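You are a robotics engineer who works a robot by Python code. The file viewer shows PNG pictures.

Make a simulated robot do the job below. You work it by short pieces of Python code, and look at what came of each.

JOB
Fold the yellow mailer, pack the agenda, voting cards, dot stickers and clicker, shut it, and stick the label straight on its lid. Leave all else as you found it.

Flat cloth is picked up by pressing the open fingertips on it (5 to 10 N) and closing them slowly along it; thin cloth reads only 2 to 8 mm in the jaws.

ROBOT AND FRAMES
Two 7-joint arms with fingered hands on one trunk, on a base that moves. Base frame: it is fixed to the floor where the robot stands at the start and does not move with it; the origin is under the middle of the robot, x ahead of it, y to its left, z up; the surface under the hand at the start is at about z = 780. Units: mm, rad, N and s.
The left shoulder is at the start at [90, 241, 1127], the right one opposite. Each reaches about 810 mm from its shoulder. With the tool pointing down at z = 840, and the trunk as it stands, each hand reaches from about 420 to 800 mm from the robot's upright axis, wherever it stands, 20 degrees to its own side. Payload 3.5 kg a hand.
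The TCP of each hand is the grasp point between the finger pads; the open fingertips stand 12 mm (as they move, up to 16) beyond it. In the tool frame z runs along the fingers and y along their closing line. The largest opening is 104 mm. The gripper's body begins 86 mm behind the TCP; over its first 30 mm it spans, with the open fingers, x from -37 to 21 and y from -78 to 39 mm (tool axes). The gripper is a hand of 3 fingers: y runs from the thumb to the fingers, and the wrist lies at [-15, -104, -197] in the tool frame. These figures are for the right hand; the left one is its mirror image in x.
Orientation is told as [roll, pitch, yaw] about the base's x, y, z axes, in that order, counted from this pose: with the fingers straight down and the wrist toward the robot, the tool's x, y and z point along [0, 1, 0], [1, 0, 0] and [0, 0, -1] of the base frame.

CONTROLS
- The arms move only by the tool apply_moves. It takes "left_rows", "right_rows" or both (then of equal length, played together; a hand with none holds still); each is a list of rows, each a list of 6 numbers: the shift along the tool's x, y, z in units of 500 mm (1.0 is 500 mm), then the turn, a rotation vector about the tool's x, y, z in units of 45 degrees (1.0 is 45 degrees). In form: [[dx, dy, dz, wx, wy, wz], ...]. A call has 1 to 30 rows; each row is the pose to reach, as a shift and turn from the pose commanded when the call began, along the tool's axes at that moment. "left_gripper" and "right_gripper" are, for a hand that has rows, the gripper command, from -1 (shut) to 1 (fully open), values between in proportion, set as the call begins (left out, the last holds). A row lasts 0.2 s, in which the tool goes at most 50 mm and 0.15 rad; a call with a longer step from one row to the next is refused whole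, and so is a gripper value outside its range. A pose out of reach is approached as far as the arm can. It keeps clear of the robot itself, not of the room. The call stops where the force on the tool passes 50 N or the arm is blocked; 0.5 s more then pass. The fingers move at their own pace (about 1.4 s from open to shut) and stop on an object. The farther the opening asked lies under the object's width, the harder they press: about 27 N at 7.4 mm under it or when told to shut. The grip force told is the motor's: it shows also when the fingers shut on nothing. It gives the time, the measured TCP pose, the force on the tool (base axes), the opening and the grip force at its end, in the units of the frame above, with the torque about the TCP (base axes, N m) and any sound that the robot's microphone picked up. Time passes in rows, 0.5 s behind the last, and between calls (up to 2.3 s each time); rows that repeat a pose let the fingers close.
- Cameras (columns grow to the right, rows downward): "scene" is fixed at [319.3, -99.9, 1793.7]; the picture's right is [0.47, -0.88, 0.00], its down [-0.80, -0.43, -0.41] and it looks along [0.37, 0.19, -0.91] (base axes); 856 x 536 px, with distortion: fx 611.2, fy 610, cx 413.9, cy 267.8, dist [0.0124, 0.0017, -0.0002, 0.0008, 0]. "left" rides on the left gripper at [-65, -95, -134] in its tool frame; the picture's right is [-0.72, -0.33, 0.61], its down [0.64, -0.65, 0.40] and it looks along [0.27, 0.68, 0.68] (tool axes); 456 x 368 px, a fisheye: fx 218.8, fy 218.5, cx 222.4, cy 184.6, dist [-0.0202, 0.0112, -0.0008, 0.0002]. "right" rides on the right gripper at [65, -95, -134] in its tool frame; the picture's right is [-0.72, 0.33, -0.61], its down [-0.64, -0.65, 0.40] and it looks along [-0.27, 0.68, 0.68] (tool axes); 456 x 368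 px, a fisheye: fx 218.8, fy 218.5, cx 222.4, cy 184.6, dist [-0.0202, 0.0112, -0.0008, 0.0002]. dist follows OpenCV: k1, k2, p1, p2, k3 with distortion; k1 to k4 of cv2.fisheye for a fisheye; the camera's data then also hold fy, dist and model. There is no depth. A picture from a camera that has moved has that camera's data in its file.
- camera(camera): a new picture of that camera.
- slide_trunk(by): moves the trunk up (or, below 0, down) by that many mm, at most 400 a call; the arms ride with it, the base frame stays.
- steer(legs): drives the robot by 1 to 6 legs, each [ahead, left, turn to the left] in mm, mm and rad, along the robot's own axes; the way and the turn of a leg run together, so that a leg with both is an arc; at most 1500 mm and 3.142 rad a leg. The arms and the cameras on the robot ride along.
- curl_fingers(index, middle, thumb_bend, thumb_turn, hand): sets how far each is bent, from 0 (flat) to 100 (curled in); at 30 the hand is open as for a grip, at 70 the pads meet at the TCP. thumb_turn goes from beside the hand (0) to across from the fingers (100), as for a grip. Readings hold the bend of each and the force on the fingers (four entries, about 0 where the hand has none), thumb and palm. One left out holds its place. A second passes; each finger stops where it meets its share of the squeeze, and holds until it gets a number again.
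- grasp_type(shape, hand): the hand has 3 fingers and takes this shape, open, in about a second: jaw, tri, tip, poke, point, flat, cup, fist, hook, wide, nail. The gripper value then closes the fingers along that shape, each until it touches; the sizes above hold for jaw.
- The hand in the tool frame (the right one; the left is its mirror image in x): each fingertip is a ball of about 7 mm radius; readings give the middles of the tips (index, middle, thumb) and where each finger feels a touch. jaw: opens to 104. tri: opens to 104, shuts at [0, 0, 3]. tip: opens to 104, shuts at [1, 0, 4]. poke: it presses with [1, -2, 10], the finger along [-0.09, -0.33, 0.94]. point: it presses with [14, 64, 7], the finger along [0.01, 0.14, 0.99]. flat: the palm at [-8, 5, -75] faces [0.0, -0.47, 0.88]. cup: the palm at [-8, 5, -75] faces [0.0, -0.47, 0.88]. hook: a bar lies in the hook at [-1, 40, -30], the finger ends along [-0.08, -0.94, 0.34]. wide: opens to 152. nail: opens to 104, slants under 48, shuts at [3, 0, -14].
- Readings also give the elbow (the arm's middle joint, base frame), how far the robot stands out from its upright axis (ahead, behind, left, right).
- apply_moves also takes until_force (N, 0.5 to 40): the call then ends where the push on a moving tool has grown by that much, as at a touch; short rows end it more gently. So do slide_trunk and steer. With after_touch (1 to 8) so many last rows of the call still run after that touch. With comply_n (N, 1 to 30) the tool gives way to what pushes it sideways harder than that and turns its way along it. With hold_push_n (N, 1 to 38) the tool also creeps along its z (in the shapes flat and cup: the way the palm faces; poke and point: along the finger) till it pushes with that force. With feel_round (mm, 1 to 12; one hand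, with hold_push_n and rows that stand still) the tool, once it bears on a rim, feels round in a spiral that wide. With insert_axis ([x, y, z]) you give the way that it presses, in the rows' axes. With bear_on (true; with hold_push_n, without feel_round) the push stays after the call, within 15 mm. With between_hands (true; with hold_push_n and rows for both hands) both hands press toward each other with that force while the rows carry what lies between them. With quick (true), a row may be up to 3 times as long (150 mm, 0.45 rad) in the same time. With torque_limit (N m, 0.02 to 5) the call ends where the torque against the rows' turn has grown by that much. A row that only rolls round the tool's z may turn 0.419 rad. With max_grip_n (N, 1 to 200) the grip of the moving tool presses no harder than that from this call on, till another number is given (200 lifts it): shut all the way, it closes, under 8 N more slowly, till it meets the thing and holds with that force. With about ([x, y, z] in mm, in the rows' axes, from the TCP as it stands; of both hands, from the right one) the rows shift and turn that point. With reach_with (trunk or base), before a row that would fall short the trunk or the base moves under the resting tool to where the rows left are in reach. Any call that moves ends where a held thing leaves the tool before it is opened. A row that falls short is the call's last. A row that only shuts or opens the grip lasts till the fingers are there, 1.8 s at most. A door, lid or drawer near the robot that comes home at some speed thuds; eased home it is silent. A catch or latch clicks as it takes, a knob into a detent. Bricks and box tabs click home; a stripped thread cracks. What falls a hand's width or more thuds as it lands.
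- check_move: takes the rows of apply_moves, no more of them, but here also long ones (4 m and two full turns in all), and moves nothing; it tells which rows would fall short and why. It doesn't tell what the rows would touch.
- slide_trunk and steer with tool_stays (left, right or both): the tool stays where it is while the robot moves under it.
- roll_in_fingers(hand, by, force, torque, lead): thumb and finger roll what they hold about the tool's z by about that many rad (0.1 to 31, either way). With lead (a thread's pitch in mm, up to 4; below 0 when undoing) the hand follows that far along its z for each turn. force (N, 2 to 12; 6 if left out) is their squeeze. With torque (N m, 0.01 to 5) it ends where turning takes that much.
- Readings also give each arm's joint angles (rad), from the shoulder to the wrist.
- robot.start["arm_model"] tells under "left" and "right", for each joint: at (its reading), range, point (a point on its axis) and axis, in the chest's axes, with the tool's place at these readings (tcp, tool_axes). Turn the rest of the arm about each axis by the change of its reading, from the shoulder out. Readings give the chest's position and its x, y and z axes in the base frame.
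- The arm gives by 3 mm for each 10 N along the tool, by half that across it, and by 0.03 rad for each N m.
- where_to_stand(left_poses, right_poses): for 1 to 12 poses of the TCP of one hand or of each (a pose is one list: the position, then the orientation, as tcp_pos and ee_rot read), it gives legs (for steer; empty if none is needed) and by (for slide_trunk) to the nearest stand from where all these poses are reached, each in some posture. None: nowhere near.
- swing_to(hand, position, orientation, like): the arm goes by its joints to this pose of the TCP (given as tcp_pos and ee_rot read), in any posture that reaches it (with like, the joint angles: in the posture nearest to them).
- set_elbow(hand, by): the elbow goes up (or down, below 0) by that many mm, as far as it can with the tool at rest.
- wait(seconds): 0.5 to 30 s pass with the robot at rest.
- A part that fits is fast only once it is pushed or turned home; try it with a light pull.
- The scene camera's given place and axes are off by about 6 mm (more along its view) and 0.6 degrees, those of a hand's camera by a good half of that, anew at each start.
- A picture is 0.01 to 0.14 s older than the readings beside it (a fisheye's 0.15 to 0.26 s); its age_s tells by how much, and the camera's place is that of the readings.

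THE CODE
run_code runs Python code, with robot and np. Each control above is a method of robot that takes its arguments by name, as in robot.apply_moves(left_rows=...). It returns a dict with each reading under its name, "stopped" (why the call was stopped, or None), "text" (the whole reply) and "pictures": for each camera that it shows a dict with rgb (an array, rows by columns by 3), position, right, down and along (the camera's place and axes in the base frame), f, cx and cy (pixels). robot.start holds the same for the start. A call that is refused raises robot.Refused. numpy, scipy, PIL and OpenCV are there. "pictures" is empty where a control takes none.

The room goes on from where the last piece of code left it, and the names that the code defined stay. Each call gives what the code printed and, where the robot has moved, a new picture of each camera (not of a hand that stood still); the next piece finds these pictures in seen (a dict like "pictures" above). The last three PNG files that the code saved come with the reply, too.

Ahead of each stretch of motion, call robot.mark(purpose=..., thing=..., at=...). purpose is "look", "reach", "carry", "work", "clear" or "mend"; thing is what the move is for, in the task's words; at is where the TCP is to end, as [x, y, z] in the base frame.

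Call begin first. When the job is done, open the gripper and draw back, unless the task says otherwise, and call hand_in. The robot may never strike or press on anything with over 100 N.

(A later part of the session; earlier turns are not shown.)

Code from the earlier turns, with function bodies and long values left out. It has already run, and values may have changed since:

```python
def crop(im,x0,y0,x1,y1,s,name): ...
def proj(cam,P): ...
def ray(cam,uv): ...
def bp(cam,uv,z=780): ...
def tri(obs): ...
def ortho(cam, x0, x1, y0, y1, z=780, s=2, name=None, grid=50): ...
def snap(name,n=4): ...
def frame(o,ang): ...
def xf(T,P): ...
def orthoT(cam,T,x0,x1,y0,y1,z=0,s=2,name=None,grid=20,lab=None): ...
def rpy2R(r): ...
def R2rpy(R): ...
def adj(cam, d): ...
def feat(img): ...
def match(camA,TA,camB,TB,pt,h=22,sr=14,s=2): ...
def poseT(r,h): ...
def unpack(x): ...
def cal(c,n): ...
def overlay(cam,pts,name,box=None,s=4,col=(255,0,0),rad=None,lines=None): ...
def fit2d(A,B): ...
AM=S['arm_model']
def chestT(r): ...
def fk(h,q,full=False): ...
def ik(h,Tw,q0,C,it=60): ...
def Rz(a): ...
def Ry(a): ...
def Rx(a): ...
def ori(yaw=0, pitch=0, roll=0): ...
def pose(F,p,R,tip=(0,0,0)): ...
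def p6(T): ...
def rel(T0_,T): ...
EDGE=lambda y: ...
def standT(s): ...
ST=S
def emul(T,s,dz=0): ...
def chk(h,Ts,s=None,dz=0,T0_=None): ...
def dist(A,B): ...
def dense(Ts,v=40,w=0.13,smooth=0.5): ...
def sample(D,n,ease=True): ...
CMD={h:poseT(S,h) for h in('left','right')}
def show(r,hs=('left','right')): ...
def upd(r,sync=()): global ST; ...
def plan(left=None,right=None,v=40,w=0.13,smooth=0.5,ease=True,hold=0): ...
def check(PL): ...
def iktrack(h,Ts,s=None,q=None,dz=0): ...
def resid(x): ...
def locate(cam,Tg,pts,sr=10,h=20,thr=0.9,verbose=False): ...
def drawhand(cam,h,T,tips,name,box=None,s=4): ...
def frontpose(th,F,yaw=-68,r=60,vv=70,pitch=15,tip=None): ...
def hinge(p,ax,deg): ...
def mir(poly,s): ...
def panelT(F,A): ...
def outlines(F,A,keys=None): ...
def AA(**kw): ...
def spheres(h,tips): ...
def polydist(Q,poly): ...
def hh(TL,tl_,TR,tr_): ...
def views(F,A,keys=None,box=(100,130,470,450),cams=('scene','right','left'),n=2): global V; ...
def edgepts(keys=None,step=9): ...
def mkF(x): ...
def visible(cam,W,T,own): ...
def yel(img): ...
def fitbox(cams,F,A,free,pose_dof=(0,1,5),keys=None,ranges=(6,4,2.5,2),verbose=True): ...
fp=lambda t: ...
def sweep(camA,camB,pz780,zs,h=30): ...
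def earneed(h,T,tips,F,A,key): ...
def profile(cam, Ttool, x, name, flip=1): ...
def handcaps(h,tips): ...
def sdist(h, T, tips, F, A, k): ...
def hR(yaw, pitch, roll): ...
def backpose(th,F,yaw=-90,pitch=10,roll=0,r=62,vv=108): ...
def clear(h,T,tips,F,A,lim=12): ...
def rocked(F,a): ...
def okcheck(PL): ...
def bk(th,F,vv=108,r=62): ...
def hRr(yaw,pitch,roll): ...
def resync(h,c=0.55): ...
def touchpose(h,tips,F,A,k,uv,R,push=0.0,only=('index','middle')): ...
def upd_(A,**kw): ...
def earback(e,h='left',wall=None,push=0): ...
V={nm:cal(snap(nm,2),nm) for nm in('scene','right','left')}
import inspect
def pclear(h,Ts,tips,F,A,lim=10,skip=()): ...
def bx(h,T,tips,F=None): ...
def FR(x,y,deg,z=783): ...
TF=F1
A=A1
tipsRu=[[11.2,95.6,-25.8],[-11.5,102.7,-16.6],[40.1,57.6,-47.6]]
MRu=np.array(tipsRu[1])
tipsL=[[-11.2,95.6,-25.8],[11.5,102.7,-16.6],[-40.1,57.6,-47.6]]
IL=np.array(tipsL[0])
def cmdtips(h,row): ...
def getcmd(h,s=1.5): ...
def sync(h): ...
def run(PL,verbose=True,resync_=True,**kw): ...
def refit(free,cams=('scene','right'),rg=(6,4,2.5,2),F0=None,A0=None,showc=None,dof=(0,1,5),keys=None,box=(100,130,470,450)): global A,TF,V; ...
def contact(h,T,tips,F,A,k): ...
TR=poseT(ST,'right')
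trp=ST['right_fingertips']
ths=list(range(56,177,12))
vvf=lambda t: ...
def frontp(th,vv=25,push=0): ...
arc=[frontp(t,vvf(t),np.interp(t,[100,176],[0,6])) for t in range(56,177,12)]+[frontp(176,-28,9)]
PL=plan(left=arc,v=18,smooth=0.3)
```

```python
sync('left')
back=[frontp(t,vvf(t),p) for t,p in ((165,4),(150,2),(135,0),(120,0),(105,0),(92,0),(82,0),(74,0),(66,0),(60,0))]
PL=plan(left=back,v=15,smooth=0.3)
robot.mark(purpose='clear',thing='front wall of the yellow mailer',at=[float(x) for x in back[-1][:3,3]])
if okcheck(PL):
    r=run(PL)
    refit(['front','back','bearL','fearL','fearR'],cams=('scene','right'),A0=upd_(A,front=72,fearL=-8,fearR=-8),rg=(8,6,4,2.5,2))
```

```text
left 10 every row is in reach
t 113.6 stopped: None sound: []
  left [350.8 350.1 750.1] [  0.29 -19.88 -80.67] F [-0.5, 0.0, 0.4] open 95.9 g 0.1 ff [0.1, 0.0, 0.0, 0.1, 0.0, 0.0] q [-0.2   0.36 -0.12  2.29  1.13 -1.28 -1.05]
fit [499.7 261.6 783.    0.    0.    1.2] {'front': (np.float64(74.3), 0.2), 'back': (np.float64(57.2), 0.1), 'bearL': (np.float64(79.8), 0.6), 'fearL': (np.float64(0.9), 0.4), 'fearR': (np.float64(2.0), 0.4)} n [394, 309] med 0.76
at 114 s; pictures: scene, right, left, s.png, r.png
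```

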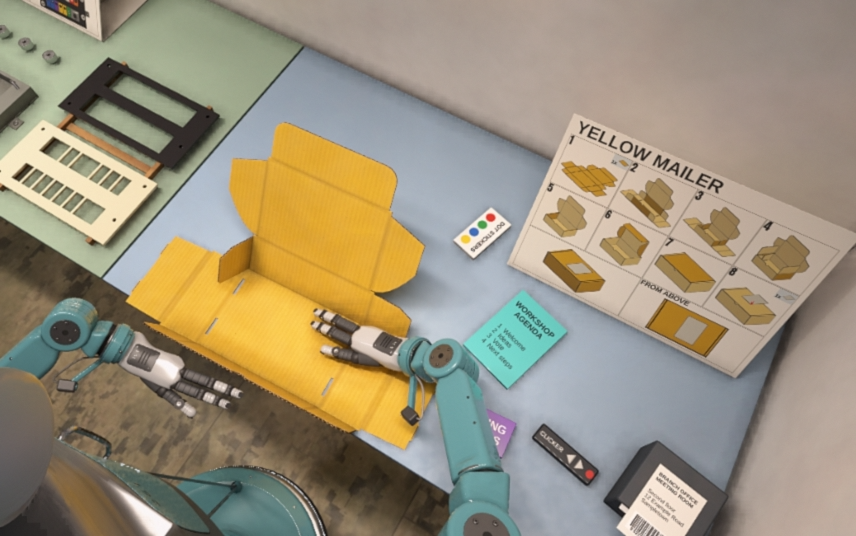

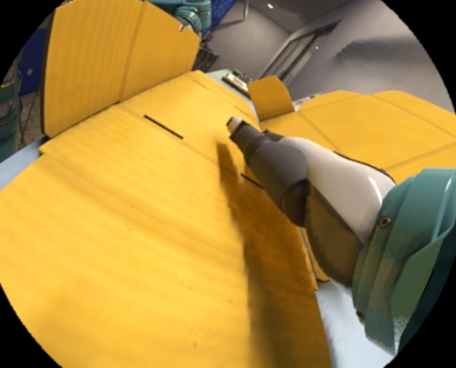

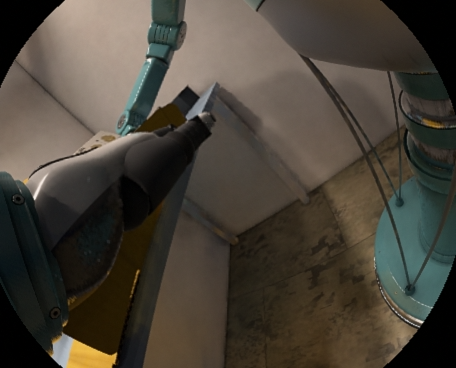

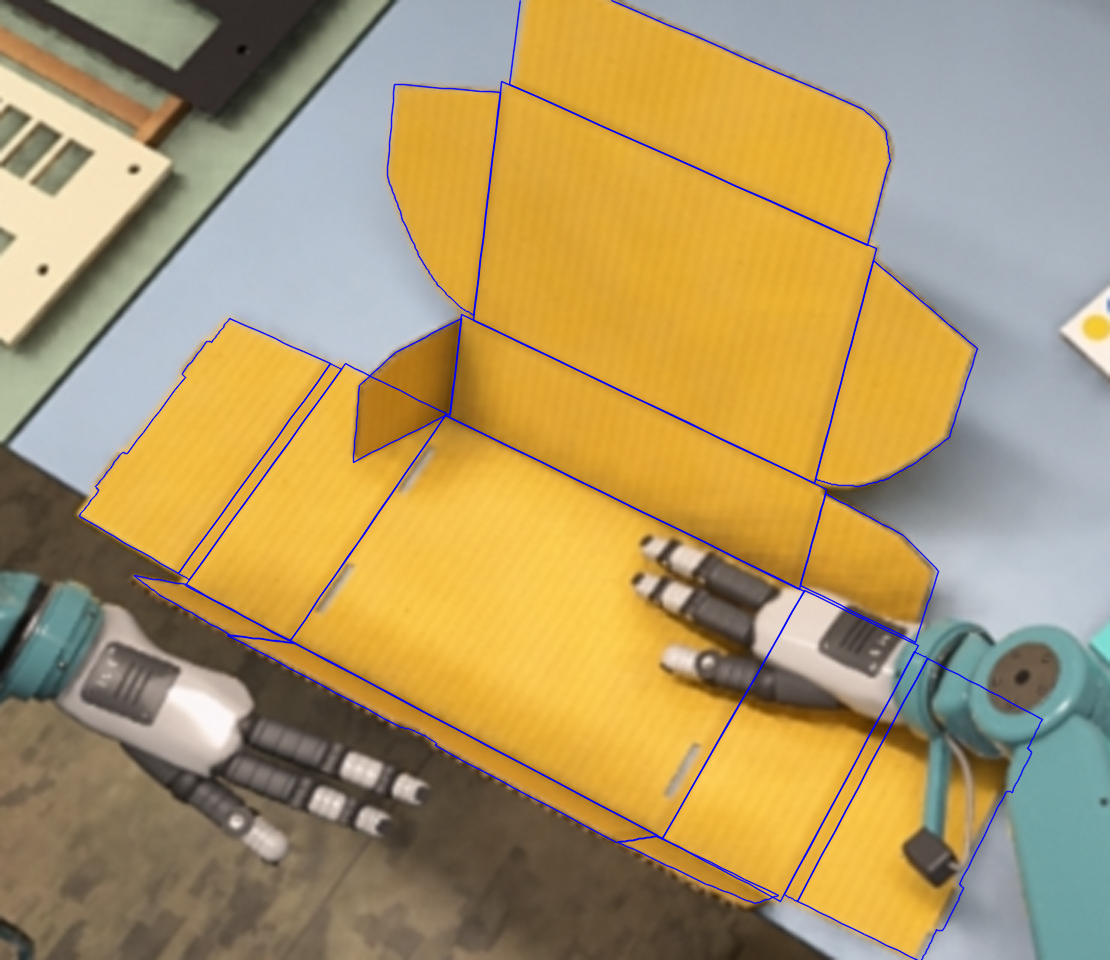

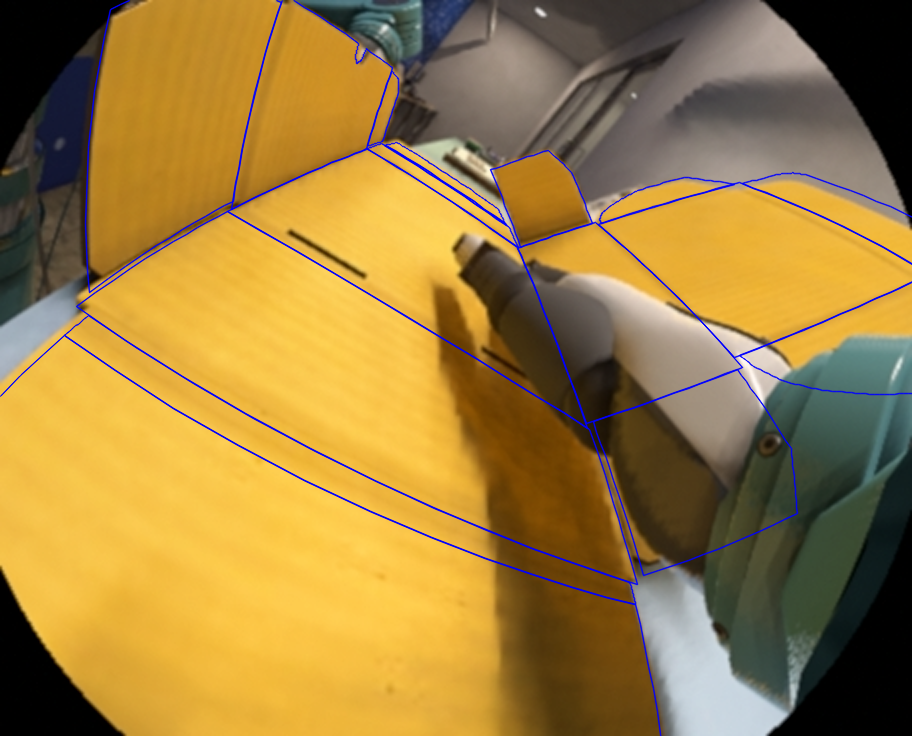

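```python
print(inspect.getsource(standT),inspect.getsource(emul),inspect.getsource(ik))
am=robot.start['arm_model']
for h in ('left','right'): print(h,[np.round(j['range'],2).tolist() for j in am[h]['joints']] if 'joints' in am[h] else am[h].keys())
def jaw(h,op):
    m=1 if h=='right' else -1;y=7+op/2
    return [[6*m,y,3.7],[-11*m,y,4],[0,-y-1,2.7]]
def gv(op): return float(np.clip(op/52-1,-1,1))
def pinchF(F,wall=85,v=-20,r=52,roll=0,dp=0):
    a=np.radians(90-wall)
    return pose(F,[-80-r*np.sin(a)-1.5,v,r*np.cos(a)],Ry(-(90-wall+dp))@Rx(roll)@ori(0,0,0))
TFn=frame([0,0,783],np.radians(5.5));pp=np.array([EDGE(240)+4,240,783]);TFn[:3,3]=pp-TFn[:3,:3]@np.array([-80,-20,0]);print(TFn[:3,3])
for sx in (-40,-70,-100):
    s=(sx,265,-0.036)
    for roll in (0,20,40):
        t=chk('right',[pinchF(TF,74,r=125,roll=roll),pinchF(TF,74,roll=roll),pinchF(TFn,90,roll=roll)],s)['text'].split('\n')[0]
        print(sx,roll,t[:200])
```

```text
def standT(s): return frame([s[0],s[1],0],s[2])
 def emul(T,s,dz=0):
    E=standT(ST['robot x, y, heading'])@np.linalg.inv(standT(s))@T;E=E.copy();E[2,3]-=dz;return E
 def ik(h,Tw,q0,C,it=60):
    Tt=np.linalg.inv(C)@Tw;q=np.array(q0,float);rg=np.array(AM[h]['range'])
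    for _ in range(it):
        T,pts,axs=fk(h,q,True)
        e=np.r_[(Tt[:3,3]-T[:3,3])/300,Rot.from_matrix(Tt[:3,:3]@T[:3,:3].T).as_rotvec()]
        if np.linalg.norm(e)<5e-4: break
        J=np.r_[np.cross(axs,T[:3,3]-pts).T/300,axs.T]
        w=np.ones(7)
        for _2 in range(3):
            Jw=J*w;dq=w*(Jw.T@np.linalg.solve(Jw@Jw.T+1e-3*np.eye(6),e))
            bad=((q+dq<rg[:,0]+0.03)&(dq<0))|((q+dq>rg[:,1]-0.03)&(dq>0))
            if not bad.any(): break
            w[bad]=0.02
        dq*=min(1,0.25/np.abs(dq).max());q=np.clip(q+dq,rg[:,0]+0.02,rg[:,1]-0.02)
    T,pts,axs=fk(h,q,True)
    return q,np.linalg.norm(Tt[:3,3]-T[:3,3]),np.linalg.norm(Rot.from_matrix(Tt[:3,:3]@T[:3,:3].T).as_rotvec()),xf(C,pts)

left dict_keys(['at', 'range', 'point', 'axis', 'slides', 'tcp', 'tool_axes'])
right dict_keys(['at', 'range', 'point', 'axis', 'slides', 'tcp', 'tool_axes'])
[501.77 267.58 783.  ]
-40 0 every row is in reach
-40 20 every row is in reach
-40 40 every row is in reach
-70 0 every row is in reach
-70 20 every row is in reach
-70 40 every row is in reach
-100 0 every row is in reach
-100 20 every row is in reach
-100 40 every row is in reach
at 114 s; pictures: scene
```

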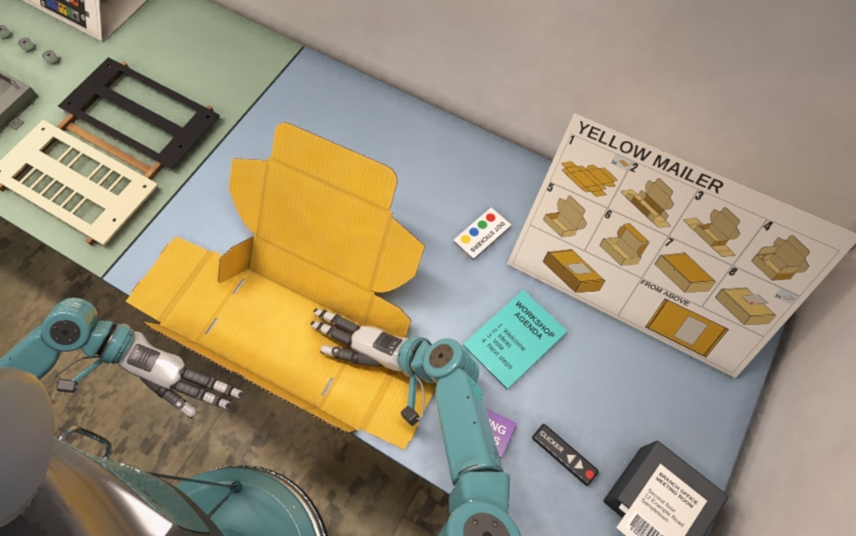

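```python
print(np.round(AM['left']['range'],2).tolist());print(np.round(AM['right']['range'],2).tolist())
def earfront(e,F,B,h='left',tips=None,push=0):
    s=1 if h=='left' else -1;k='fear'+('L' if s>0 else 'R');B=dict(B);B[k]=e
    yaw=np.interp(e,[0,60,110,165],[-76,-82,-92,-104]);pitch=np.interp(e,[0,60,110,165],[4,0,-8,-14]);roll=np.interp(e,[0,90,165],[-5,-12,-20])
    return touchpose(h,tips or tipsL,F,B,k,(-80-np.interp(e,[0,90,165],[36,42,44]),s*(121+np.interp(e,[0,90,165],[48,48,52]))),hR(yaw*s,pitch,roll*s),push)
Bn=upd_(A,front=85,fearL=0,fearR=0)
es=list(range(0,166,15))
for e in es:
    T=earfront(e,TFn,Bn);B=upd_(Bn,fearL=e)
    print(e,contact('left',T,tipsL,TFn,B,'fearL'),clear('left',T,tipsL,TFn,B,12),hh(T,tipsL,pinchF(TFn,85,roll=15),jaw('right',3)),bx('left',T,tipsL,TFn))
for sx in (-20,-50,-80):
    s=(sx,265,-0.036)
    print(sx,chk('left',[earfront(e,TFn,Bn) for e in es],s)['text'].split('\n')[0][:250])
s=(-50,265,-0.036)
iktrack('left',[earfront(e,TFn,Bn) for e in (0,60,110,165)],s)
iktrack('right',[pose(TF,[0,-30,120],hRr(50,5,0),MRu),pinchF(TF,74,r=125,roll=15),pinchF(TF,74,roll=15),pinchF(TFn,90,roll=15)],s)
```

```text
[[-1.15, 2.97], [-0.4, 2.57], [-2.57, 2.57], [0.03, 2.51], [-2.86, 2.86], [-2.01, 2.01], [-3.0, 3.0]]
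[[-1.15, 2.97], [-0.4, 2.57], [-2.57, 2.57], [0.03, 2.51], [-2.86, 2.86], [-2.01, 2.01], [-3.0, 3.0]]
0 ('middle', [-110.0, 169.0, -10.0], 1.2) ['fearL-middle 1'] ('middle', 'index', 169) [[-116.0, 169.0, 39.0], [-93.0, 169.0, 29.0], [-154.0, 199.0, 60.0]]
15 ('middle', [-111.0, 171.0, -10.0], 1.2) ['fearL-middle 1'] ('middle', 'index', 172) [[-103.0, 173.0, 42.0], [-80.0, 172.0, 31.0], [-140.0, 203.0, 64.0]]
30 ('middle', [-111.0, 174.0, -10.0], 1.2) ['fearL-middle 1'] ('middle', 'index', 172) [[-88.0, 173.0, 44.0], [-65.0, 172.0, 33.0], [-124.0, 203.0, 67.0]]
45 ('middle', [-112.0, 176.0, -10.0], 1.2) ['fearL-middle 1'] ('index', 'index', 167) [[-74.0, 169.0, 46.0], [-51.0, 167.0, 35.0], [-109.0, 199.0, 71.0]]
60 ('middle', [-113.0, 178.0, -10.0], 1.2) ['fearL-middle 1'] ('index', 'index', 159) [[-61.0, 160.0, 49.0], [-39.0, 158.0, 37.0], [-96.0, 190.0, 74.0]]
75 ('middle', [-114.0, 179.0, -10.0], 1.2) ['fearL-middle 1'] ('index', 'index', 148) [[-52.0, 148.0, 51.0], [-30.0, 146.0, 38.0], [-85.0, 178.0, 78.0]]
90 ('middle', [-115.0, 179.0, -10.0], 1.2) ['fearL-middle 1'] ('index', 'index', 135) [[-47.0, 133.0, 53.0], [-25.0, 131.0, 40.0], [-78.0, 164.0, 82.0]]
105 ('index', [-130.0, 160.0, -10.0], 1.2) ['fearL-index 1'] ('index', 'index', 124) [[-44.0, 121.0, 53.0], [-23.0, 119.0, 40.0], [-74.0, 151.0, 84.0]]
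120 ('index', [-131.0, 161.0, -10.0], 1.2) ['fearL-index 1'] ('index', 'index', 113) [[-44.0, 110.0, 54.0], [-23.0, 107.0, 40.0], [-73.0, 140.0, 87.0]]
135 ('index', [-131.0, 163.0, -10.0], 1.2) ['front-thumb 11', 'fearL-index 1'] ('index', 'index', 101) [[-47.0, 98.0, 54.0], [-26.0, 95.0, 40.0], [-74.0, 128.0, 88.0]]
150 ('index', [-132.0, 166.0, -10.0], 1.2) ['front-thumb 8', 'fearL-index 1'] ('index', 'index', 89) [[-53.0, 87.0, 54.0], [-33.0, 84.0, 40.0], [-78.0, 117.0, 89.0]]
165 ('index', [-132.0, 169.0, -10.0], 1.2) ['front-thumb 7', 'fearL-index 1'] ('index', 'index', 77) [[-62.0, 77.0, 54.0], [-42.0, 74.0, 39.0], [-86.0, 107.0, 90.0]]
-20 every row is in reach
-50 every row is in reach
-80 every row is in reach
    [ 0.09  0.63  0.15  2.11  1.29 -1.55 -0.77] 0 0.0 elbow [167. 683. 884.] wrist [427. 634. 977.]
    [ 0.44  0.65 -0.06  1.86  1.29 -1.67 -0.74] 0 0.0 elbow [251. 680. 901.] wrist [ 506.  624. 1000.]
    [ 0.75  0.56 -0.32  1.71  1.22 -1.81 -0.68] 0 0.0 elbow [322. 650. 921.] wrist [ 564.  560. 1030.]
    [ 0.9   0.46 -0.48  1.66  1.18 -1.92 -0.63] 0 0.0 elbow [358. 616. 933.] wrist [ 583.  493. 1047.]
    [ 1.98  0.78 -2.05  2.1   1.08 -0.56  0.67] 0 0.0 elbow [ 358. -181. 1164.] wrist [ 468.   56. 1065.]
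    [ 1.58  0.47 -1.73  2.42  0.32 -1.62  1.95] 0 0.0 elbow [ 408. -100. 1071.] wrist [ 337.  171. 1054.]
    [ 1.46  0.47 -1.85  2.25  0.12 -1.46  1.98] 0 0.0 elbow [ 397. -101. 1036.] wrist [358. 171. 984.]
    [ 1.59  0.5  -1.76  2.09  0.62 -1.18  1.76] 0 0.0 elbow [ 404. -109. 1074.] wrist [ 429.  165. 1022.]
at 114 s; pictures: scene
```

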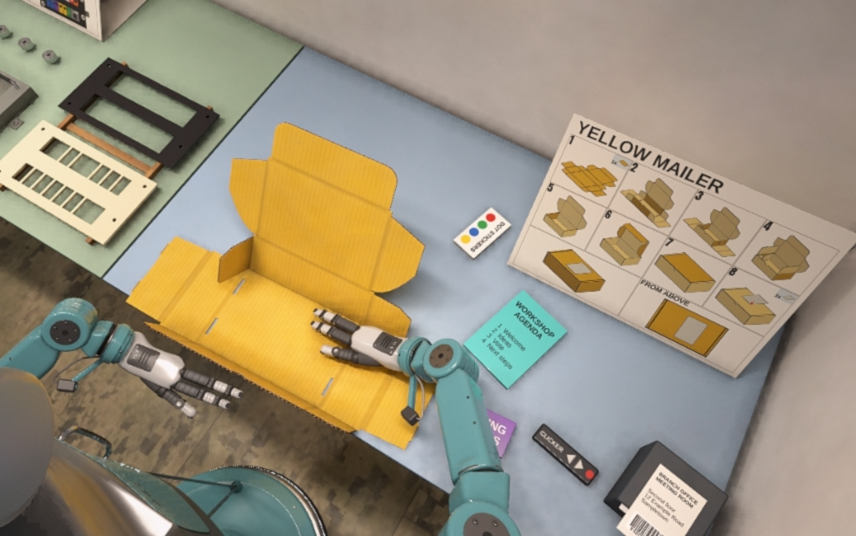

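```python
def liftp(th,F,B,h='left',tips=None,push=0):
    s=1 if h=='left' else -1;n='L' if s>0 else 'R';B=dict(B);B['out'+n]=th
    yaw=np.interp(th,[0,30,90],[-80,-82,-88]);pitch=np.interp(th,[0,30,90],[26,24,14]);roll=np.interp(th,[0,30,90],[14,8,0])
    return touchpose(h,tips or tipsL,F,B,'in'+n,(np.interp(th,[0,15,45,90],[-74,-72,-55,-45]),s*np.interp(th,[0,45,90],[256,254,256])),hR(yaw*s,pitch,roll*s),push)
Bn2=upd_(Bn,fearL=84)
ths=[-6,0,10,20,30,45,60,75,92]
for t in ths:
    T=liftp(t,TFn,Bn2);B=upd_(Bn2,outL=t)
    print(t,contact('left',T,tipsL,TFn,B,'inL'),clear('left',T,tipsL,TFn,B,16),bx('left',T,tipsL,TFn))
for sx,sy in ((-20,265),(-50,265),(-80,265),(-50,300)):
    s=(sx,sy,-0.036)
    print(sx,chk('left',[liftp(t,TFn,Bn2) for t in ths],s)['text'].split('\n')[0][:250])
s=(-50,265,-0.036)
iktrack('left',[liftp(t,TFn,Bn2) for t in (0,30,60,92)],s)
tj=jaw('left',63)
Pj=[pose(TFn,[-30,250,90],ori(-90,38),tj[1]),pose(TFn,[-30,131,135],ori(-90,38),tj[1]),pose(TFn,[0,72,82],ori(-90,38),tj[1]),pose(TFn,[0,120,35],ori(-90,0)),pose(TFn,[0,120,35],ori(-90,-12))]
print(chk('left',Pj,s)['text'].split('\n')[0][:250]);iktrack('left',Pj,s)
Pt=[pinchF(TF,74,r=125,roll=15),pose(TFn,[245,0,255],ori(0,40,10)),pose(TFn,[80,0,300],ori(0,40,10))]
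print(chk('right',Pt,s)['text'].split('\n')[0][:250]);iktrack('right',Pt,s)
```

```text
-6 ('middle', [-70.0, 286.0, -7.0], 0.8) ['inL-middle 0', 'table-middle 11'] [[-86.0, 256.0, -40.0], [-62.0, 249.0, -40.0], [-120.0, 297.0, -44.0]]
0 ('middle', [-68.0, 282.0, -10.0], 1.2) ['inL-middle 1', 'table-middle 7'] [[-86.0, 260.0, -24.0], [-62.0, 252.0, -23.0], [-120.0, 300.0, -27.0]]
10 ('middle', [-67.0, 283.0, -10.0], 1.1) ['inL-middle 1', 'table-middle 8'] [[-85.0, 261.0, 5.0], [-61.0, 253.0, 5.0], [-118.0, 301.0, 3.0]]
20 ('middle', [-61.0, 277.0, -10.0], 1.2) ['inL-middle 1'] [[-81.0, 256.0, 33.0], [-57.0, 248.0, 31.0], [-115.0, 296.0, 32.0]]
30 ('middle', [-51.0, 251.0, -10.0], 1.2) ['inL-middle 1'] [[-76.0, 247.0, 57.0], [-51.0, 239.0, 54.0], [-109.0, 287.0, 58.0]]
45 ('middle', [-43.0, 250.0, -10.0], 1.2) ['inL-middle 1'] [[-67.0, 228.0, 85.0], [-43.0, 220.0, 82.0], [-100.0, 269.0, 89.0]]
60 ('middle', [-40.0, 250.0, -10.0], 1.2) ['inL-middle 1'] [[-63.0, 204.0, 109.0], [-40.0, 196.0, 104.0], [-95.0, 246.0, 116.0]]
75 ('middle', [-37.0, 251.0, -10.0], 1.2) ['inL-middle 1'] [[-60.0, 175.0, 126.0], [-37.0, 167.0, 120.0], [-91.0, 216.0, 136.0]]
92 ('middle', [-33.0, 253.0, -10.0], 1.2) ['inL-middle 1'] [[-57.0, 138.0, 136.0], [-33.0, 130.0, 129.0], [-87.0, 179.0, 148.0]]
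-20 every row is in reach
-50 every row is in reach
-80 every row is in reach
-50 every row is in reach
    [ 0.2   0.63  0.17  1.3   1.74 -1.46 -1.91] 0 0.0 elbow [192. 684. 888.] wrist [453. 769. 832.]
    [ 0.22  0.73  0.18  1.54  1.76 -1.5  -1.54] 0 0.0 elbow [199. 706. 907.] wrist [474. 757. 919.]
    [ 0.38  0.78  0.06  1.69  1.72 -1.52 -1.23] 0 0.0 elbow [232. 714. 924.] wrist [504. 710. 991.]
    [ 0.6   0.74 -0.15  1.79  1.62 -1.54 -0.94] 0 0.0 elbow [279. 699. 933.] wrist [ 531.  637. 1037.]
every row is in reach
    [ 0.5   0.65  0.11  1.36  1.91 -1.7  -1.39] 0 0.0 elbow [263. 684. 910.] wrist [533. 749. 944.]
    [ 0.56  0.52 -0.03  1.67  1.79 -1.49 -1.09] 0 0.0 elbow [282. 647. 893.] wrist [544. 631. 989.]
    [ 0.64  0.38 -0.16  1.46  1.67 -1.41 -1.24] 0 0.0 elbow [306. 604. 885.] wrist [580. 575. 936.]
    [ 0.9   0.45 -0.53  1.54  1.23 -1.54 -0.85] 0 0.0 elbow [360. 612. 933.] wrist [ 599.  492. 1015.]
    [ 1.    0.41 -0.66  1.52  1.1  -1.64 -0.74] 0 0.0 elbow [381. 597. 948.] wrist [ 603.  449. 1033.]
every row is in reach
    [ 1.01  0.42 -1.22  2.42  0.1  -1.74  1.41] 0 0.0 elbow [347. -84. 938.] wrist [ 337.  171. 1054.]
    [ 1.55 -0.06 -1.09  0.84  0.17 -0.66  1.04] 0 0.0 elbow [ 433.   53. 1076.] wrist [ 652.  223. 1118.]
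    [ 1.46  0.26 -1.11  1.84  0.16 -1.33  1.19] 0 0.0 elbow [ 423.  -42. 1052.] wrist [ 488.  207. 1163.]
at 114 s; pictures: scene
```

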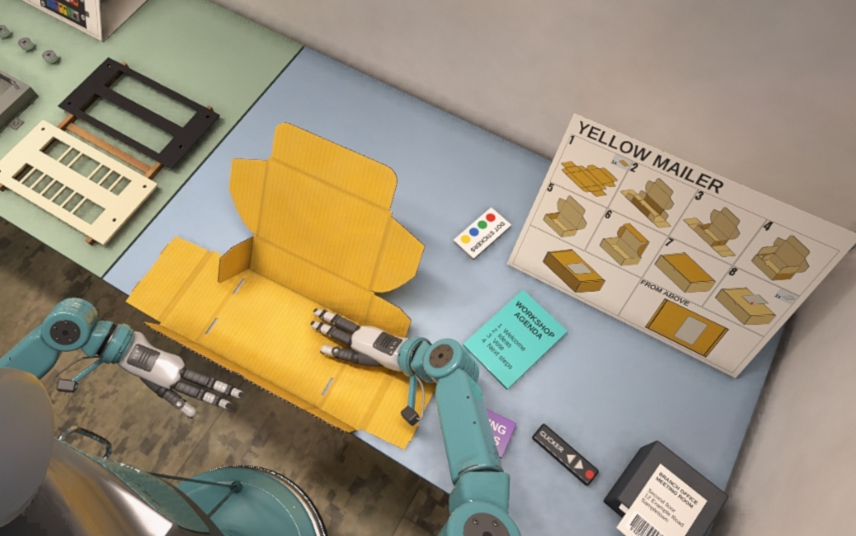

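```python
robot.mark(purpose='reach',thing='front wall of the yellow mailer, to hold it upright',at=[float(x) for x in pinchF(TF,74,roll=15)[:3,3]])
r=upd(robot.steer(legs=[[-118,0,0]],tool_stays='both'));show(r)
print(ST['robot x, y, heading'],ST['chest position'])
sync('left');sync('right')
refit(['front','back','bearL'],showc=('scene',))
```

```text
t 116.1 stopped: None sound: []
  left [349.8 349.9 749.6] [  0.17 -19.88 -80.67] F [0.3, 0.0, 0.0] open 95.9 g 0.1 ff [0.0, 0.0, 0.0, 0.1, 0.0, 0.0] q [ 0.13  0.33 -0.17  2.02  1.17 -1.35 -1.02]
  right [531.1 135.8 737.2] [  9.74 -18.39  81.93] F [5.0, 1.2, 20.0] open 0.2 g 0.0 ff [0.0, 19.8, 0.0, 0.0, 0.0, 0.1] q [ 1.28  0.35 -1.41  0.62  2.38 -1.19 -1.59]
[-34.0, 268.9, -0.041] [34.6, 266.4, 1132.1]
fit [499.5 260.8 783.    0.    0.    1.2] {'front': (np.float64(73.5), 0.2), 'back': (np.float64(57.5), 0.1), 'bearL': (np.float64(79.6), 0.7)} n [386, 299] med 0.81
at 116 s; pictures: scene, s.png
```

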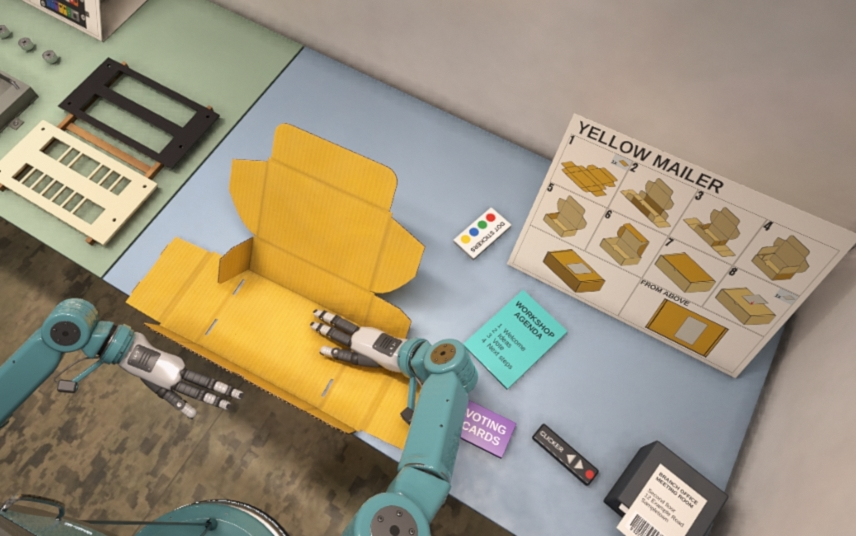

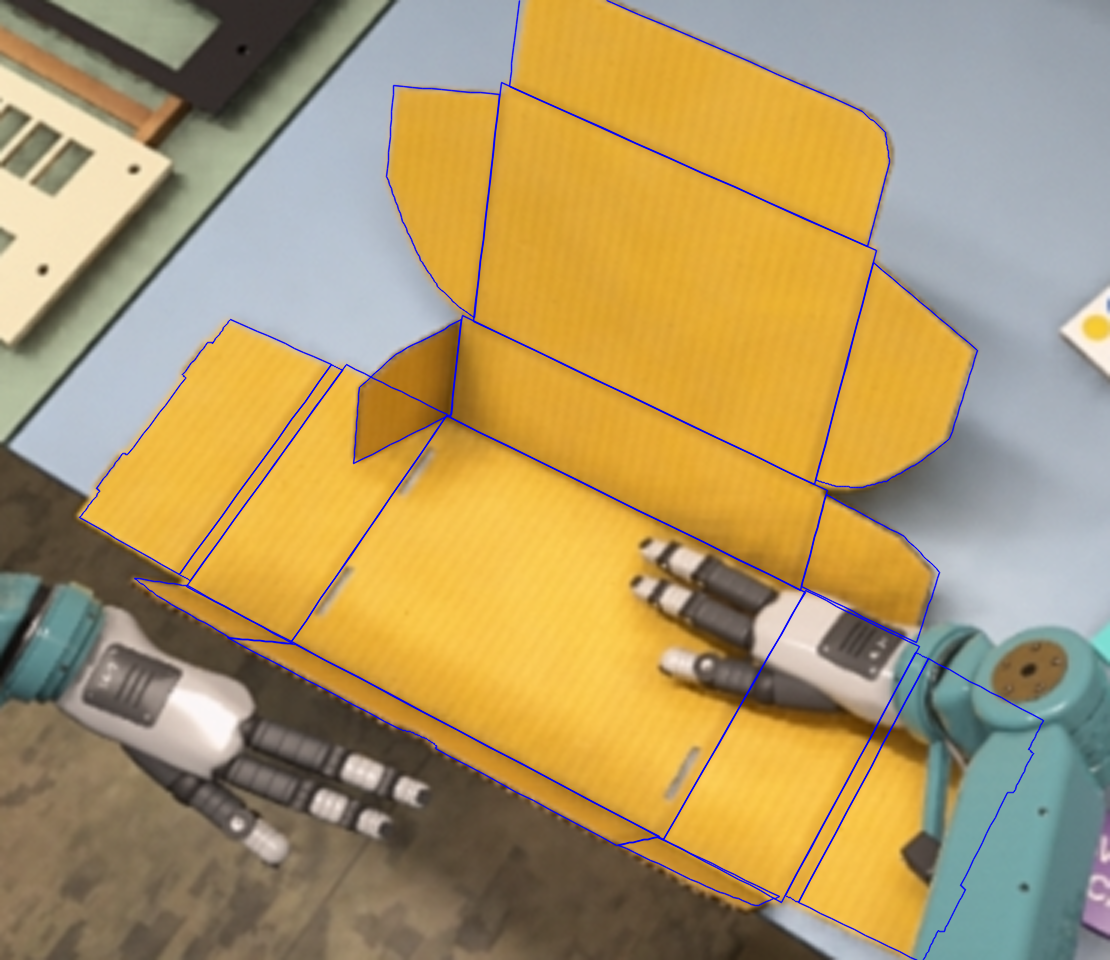

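```python
print([l for l in ST['text'].split('\n')][:3])
A['fearL']=0;A['fearR']=0
T0r=CMD['right'].copy();T1=T0r.copy();T1[2,3]+=48
preR=pinchF(TF,73.5,r=112,roll=20,dp=-8)
wayR=[T1,pose(TF,[35,-45,80],hRr(72,10,-8),MRu),pose(TF,[10,-20,125],hRr(35,8,-10),MRu),preR]
TFn=frame([0,0,783],np.radians(5.5));pp=np.array([EDGE(240)+4,240,783]);TFn[:3,3]=pp-TFn[:3,:3]@np.array([-80,-20,0])
Lpre=earfront(0,TFn,Bn,push=-22)
wayL=[pose(TF,[-160,70,32],hR(-80,16,0),IL),Lpre]
PL=plan(left=wayL,right=wayR,smooth=0.35)
print(okcheck(PL))
print(pclear('right',PL['right'][2:],tipsRu,TF,A,20));print(pclear('left',PL['left'],tipsL,TF,A,20))
print(min(hh(a,tipsL,b,tipsRu)[2] for a,b in zip(PL['left'],PL['right'])))
for T in PL['right'][:5]: print(bx('right',T,tipsRu))
print(clear('right',preR,jaw('right',104),TF,A,30),clear('left',Lpre,tipsL,TFn,Bn,30),clear('left',Lpre,tipsL,TFn,upd_(Bn,front=73),30))
iktrack('right',[wayR[1],wayR[2],preR,pinchF(TF,73.5,roll=20,dp=-4)])
```

```text
['t: 116.1', 'left_tcp_pos: [349.8, 349.9, 749.6]', 'left_ee_rot: [0.003, -0.347, -1.408]']
left 14 every row is in reach
right 14 every row is in reach
True
{}
{}
141
[[31.0, -45.0, 10.0], [53.0, -38.0, -1.0], [0.0, -84.0, 26.0]]
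[[28.0, -45.0, 43.0], [51.0, -39.0, 32.0], [-4.0, -83.0, 60.0]]
[[21.0, -44.0, 66.0], [44.0, -41.0, 56.0], [-16.0, -78.0, 84.0]]
[[13.0, -43.0, 87.0], [36.0, -43.0, 77.0], [-27.0, -72.0, 105.0]]
[[10.0, -36.0, 99.0], [33.0, -38.0, 88.0], [-33.0, -59.0, 117.0]]
[] ['fearL-middle 23'] ['fearL-middle 14']
    [ 1.54  0.8  -1.66  1.6   2.03 -0.68 -0.73] 0 0.0 elbow [ 260. -180. 1075.] wrist [ 470.  -10. 1004.]
    [ 1.66  0.75 -1.73  2.26  0.69 -0.95  1.27] 0 0.0 elbow [ 274. -170. 1100.] wrist [ 326.  102. 1058.]
    [ 1.48  0.57 -1.63  2.41  0.4  -1.48  1.9 ] 0 0.0 elbow [ 297. -123. 1051.] wrist [ 258.  154. 1053.]
    [ 1.36  0.57 -1.75  2.29  0.13 -1.37  1.92] 0 0.0 elbow [ 284. -123. 1017.] wrist [264. 154. 986.]
at 116 s; pictures: scene
```

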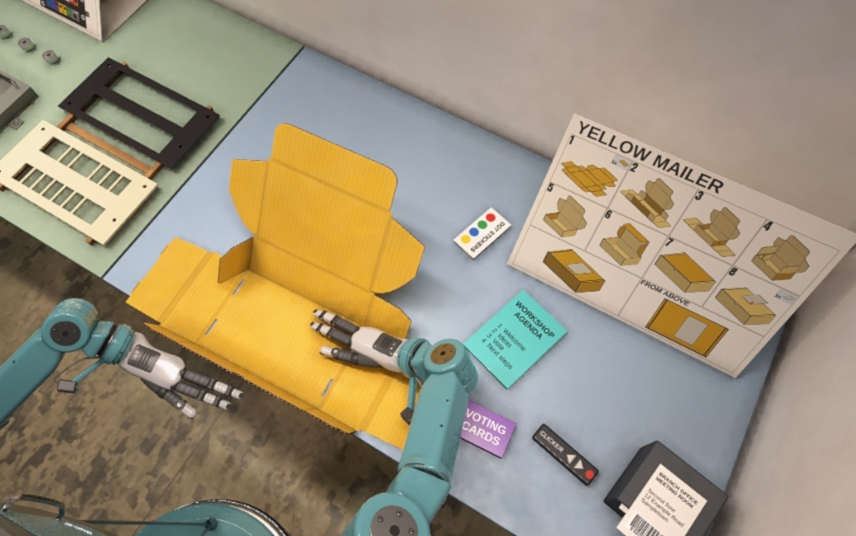

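```python
gripR=pinchF(TF,73.5,r=50,roll=20,dp=-3)
robot.mark(purpose='reach',thing='front wall of the yellow mailer, to hold it upright',at=[float(x) for x in gripR[:3,3]])
r=run(PL)
if not r['stopped']:
    r=upd(robot.grasp_type(shape='jaw',hand='right'));print(ST['right_fingertips']);sync('right')
    refit(['front','back','bearL'],cams=('scene','right'))
```

```text
t 119.4 stopped: None sound: []
  left [321.7 511.9 787.3] [ -3.72  -4.01 -67.27] F [0.3, 0.3, -0.4] open 95.9 g 0.0 ff [0.1, 0.1, 0.0, 0.0, 0.1, 0.1] q [-0.04  0.63  0.21  2.23  1.29 -1.52 -0.76]
  right [387.9 237.5 889.8] [20.11 -8.71  1.32] F [0.3, -0.2, 0.5] open 0.2 g 0.1 ff [0.1, 0.1, 0.1, 0.0, 0.1, 0.1] q [ 1.45  0.57 -1.59  2.42  0.4  -1.49  1.87]
[[5.9, 59.4, 1.2], [-11.2, 61.4, 3.2], [8.1, -51.7, 3.9]]
fit [483.8 248.4 783.    0.    0.    0.8] {'front': (np.float64(87.3), 0.2), 'back': (np.float64(55.2), 0.2), 'bearL': (np.float64(82.8), 0.5)} n [396, 325] med 0.91
at 120 s; pictures: scene, right, left, s.png, r.png
```

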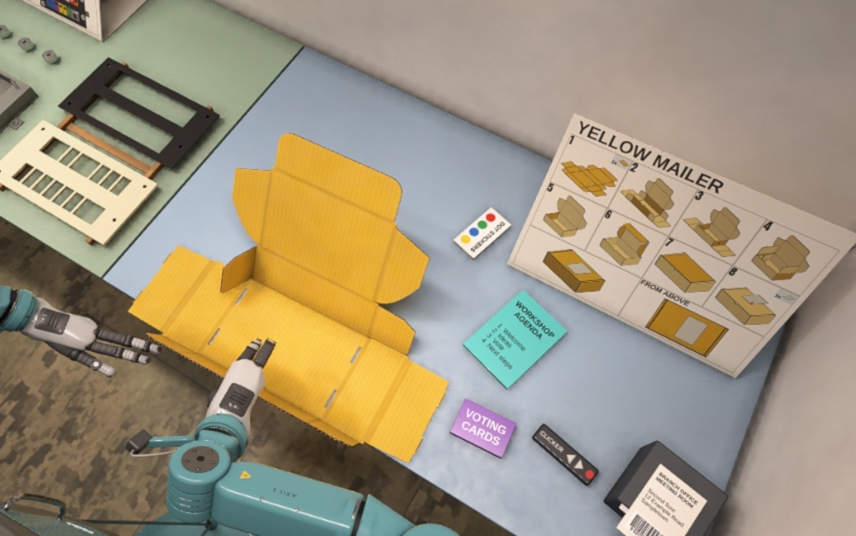

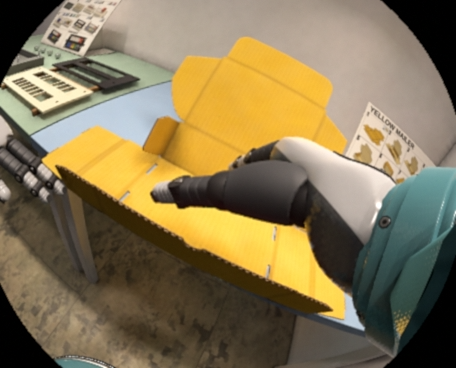

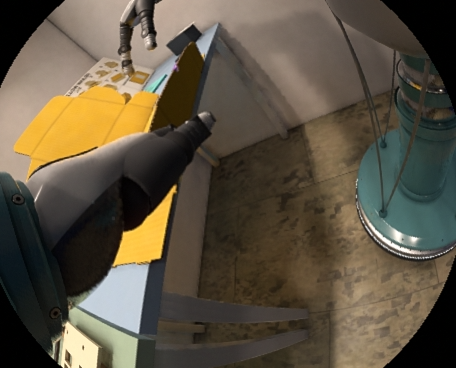

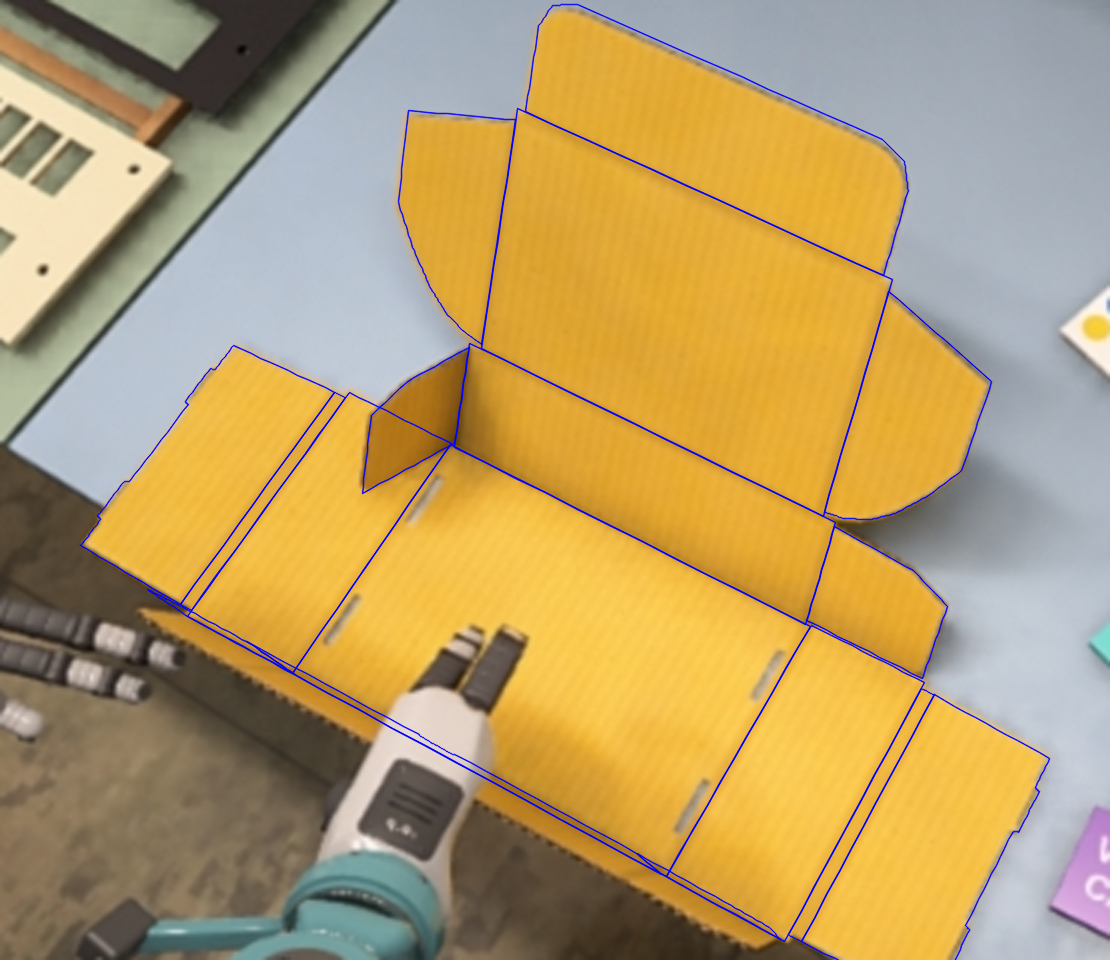

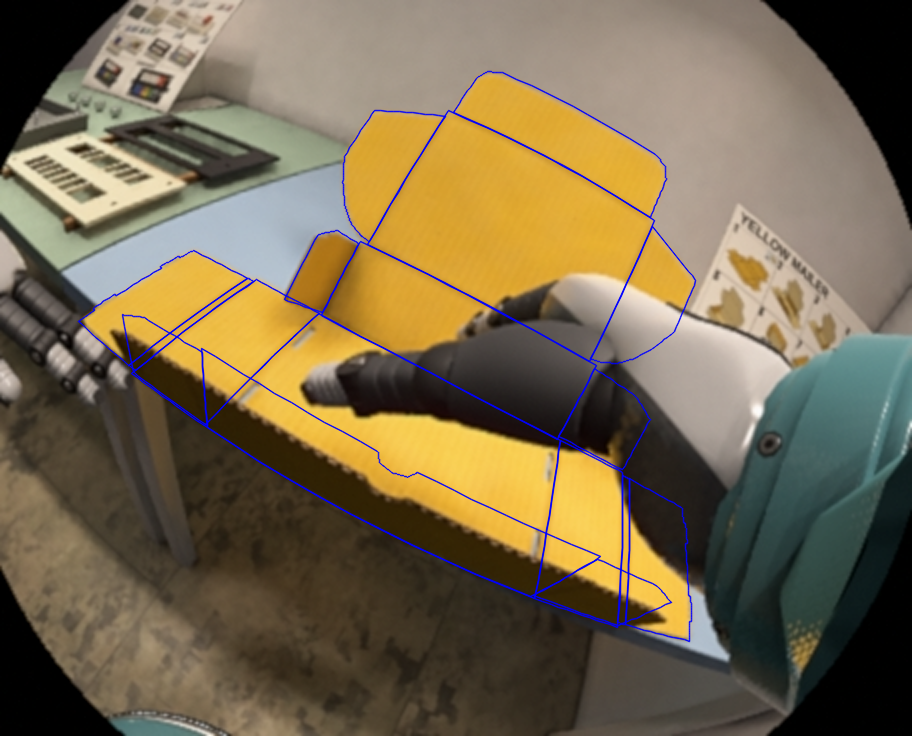

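```python
refit(['front','back','bearL'],cams=('scene','right'),A0=upd_(A,front=72),rg=(4,2.5,2),showc=('right',))
print(clear('left',poseT(ST,'left'),tipsL,TF,A,30))
gripR=pinchF(TF,A['front'],r=50,roll=20,dp=-3)
PL=plan(right=[pinchF(TF,A['front'],r=95,roll=20,dp=-5),gripR],v=25,hold=3)
for T,op in zip(PL['right'],(90,75,60,45,30,15,5,3,3,3)): print(bx('right',T,jaw('right',op)),clear('right',T,jaw('right',op),TF,A,10))
print(okcheck(PL))
```

```text
fit [484.  246.  783.    0.    0.    0.8] {'front': (np.float64(75.0), 0.2), 'back': (np.float64(56.4), 0.1), 'bearL': (np.float64(79.8), 0.4)} n [371, 361] med 0.63
['fearL-middle 12']
[[-49.0, -6.0, 106.0], [-48.0, -21.0, 100.0], [-153.0, -12.0, 88.0]] []
[[-58.0, -12.0, 87.0], [-57.0, -28.0, 81.0], [-147.0, -18.0, 70.0]] []
[[-61.0, -13.0, 65.0], [-60.0, -29.0, 59.0], [-134.0, -19.0, 49.0]] []
[[-65.0, -13.0, 53.0], [-64.0, -29.0, 47.0], [-124.0, -19.0, 39.0]] []
[[-73.0, -13.0, 51.0], [-71.0, -29.0, 46.0], [-116.0, -19.0, 41.0]] []
[[-80.0, -13.0, 50.0], [-79.0, -29.0, 44.0], [-109.0, -19.0, 43.0]] ['front-middle 5']
[[-85.0, -13.0, 49.0], [-84.0, -29.0, 43.0], [-104.0, -19.0, 44.0]] ['front-middle 0']
right 7 every row is in reach
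True
at 120 s; pictures: scene, r.png
```

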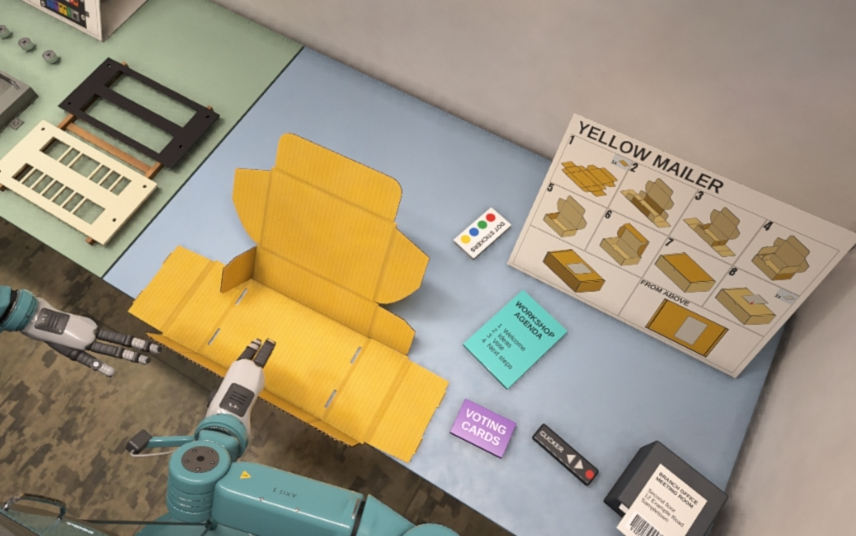

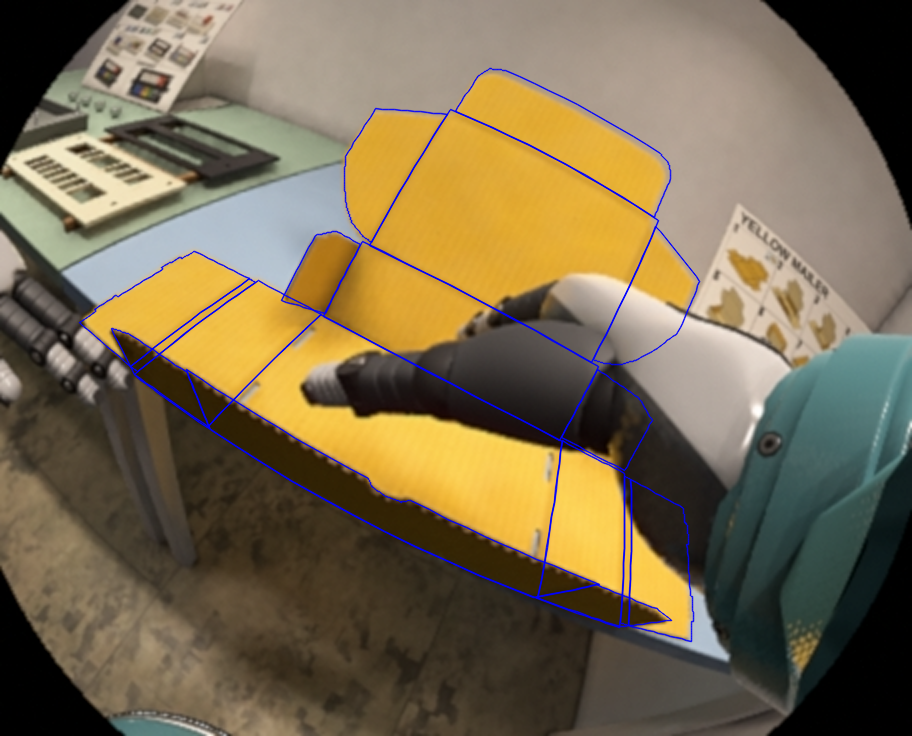

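```python
r=run(PL,right_gripper=-1,max_grip_n=25)
print(ST['right_fingertips'],ST.get('right_touch'),bx('right',poseT(ST,'right'),ST['right_fingertips']))
TFn=frame([0,0,783],np.radians(5.5));pp=np.array([EDGE(236)+4,236,783]);TFn[:3,3]=pp-TFn[:3,:3]@np.array([-80,-20,0])
def wallT(F,a): return panelT(F,upd_(A,front=a))['front']
G=np.linalg.inv(wallT(TF,A['front']))@CMD['right']
goal=wallT(TFn,85)@G
print(np.round(p6(goal),2),np.round(p6(CMD['right']),2))
```

```text
t 122.2 stopped: None sound: []
  right [388.8 223.9 832.5] [ 20.11 -11.86   0.86] F [0.0, -0.3, 0.1] open 47.9 g 0.1 ff [0.0, 0.0, 0.0, 0.0, 0.0, 0.0] q [ 1.3   0.63 -1.73  2.36  0.1  -1.39  1.9 ]
[[6.0, 28.0, 4.4], [-10.8, 32.8, 4.3], [-0.2, -31.3, 2.8]] None [[-68.0, -14.0, 53.0], [-62.0, -29.0, 49.0], [-126.0, -20.0, 40.0]]
[415.07 235.39 833.29   0.35  -0.03   0.1 ] [386.89 224.86 831.     0.35  -0.21   0.01]
at 123 s; pictures: scene, right
```

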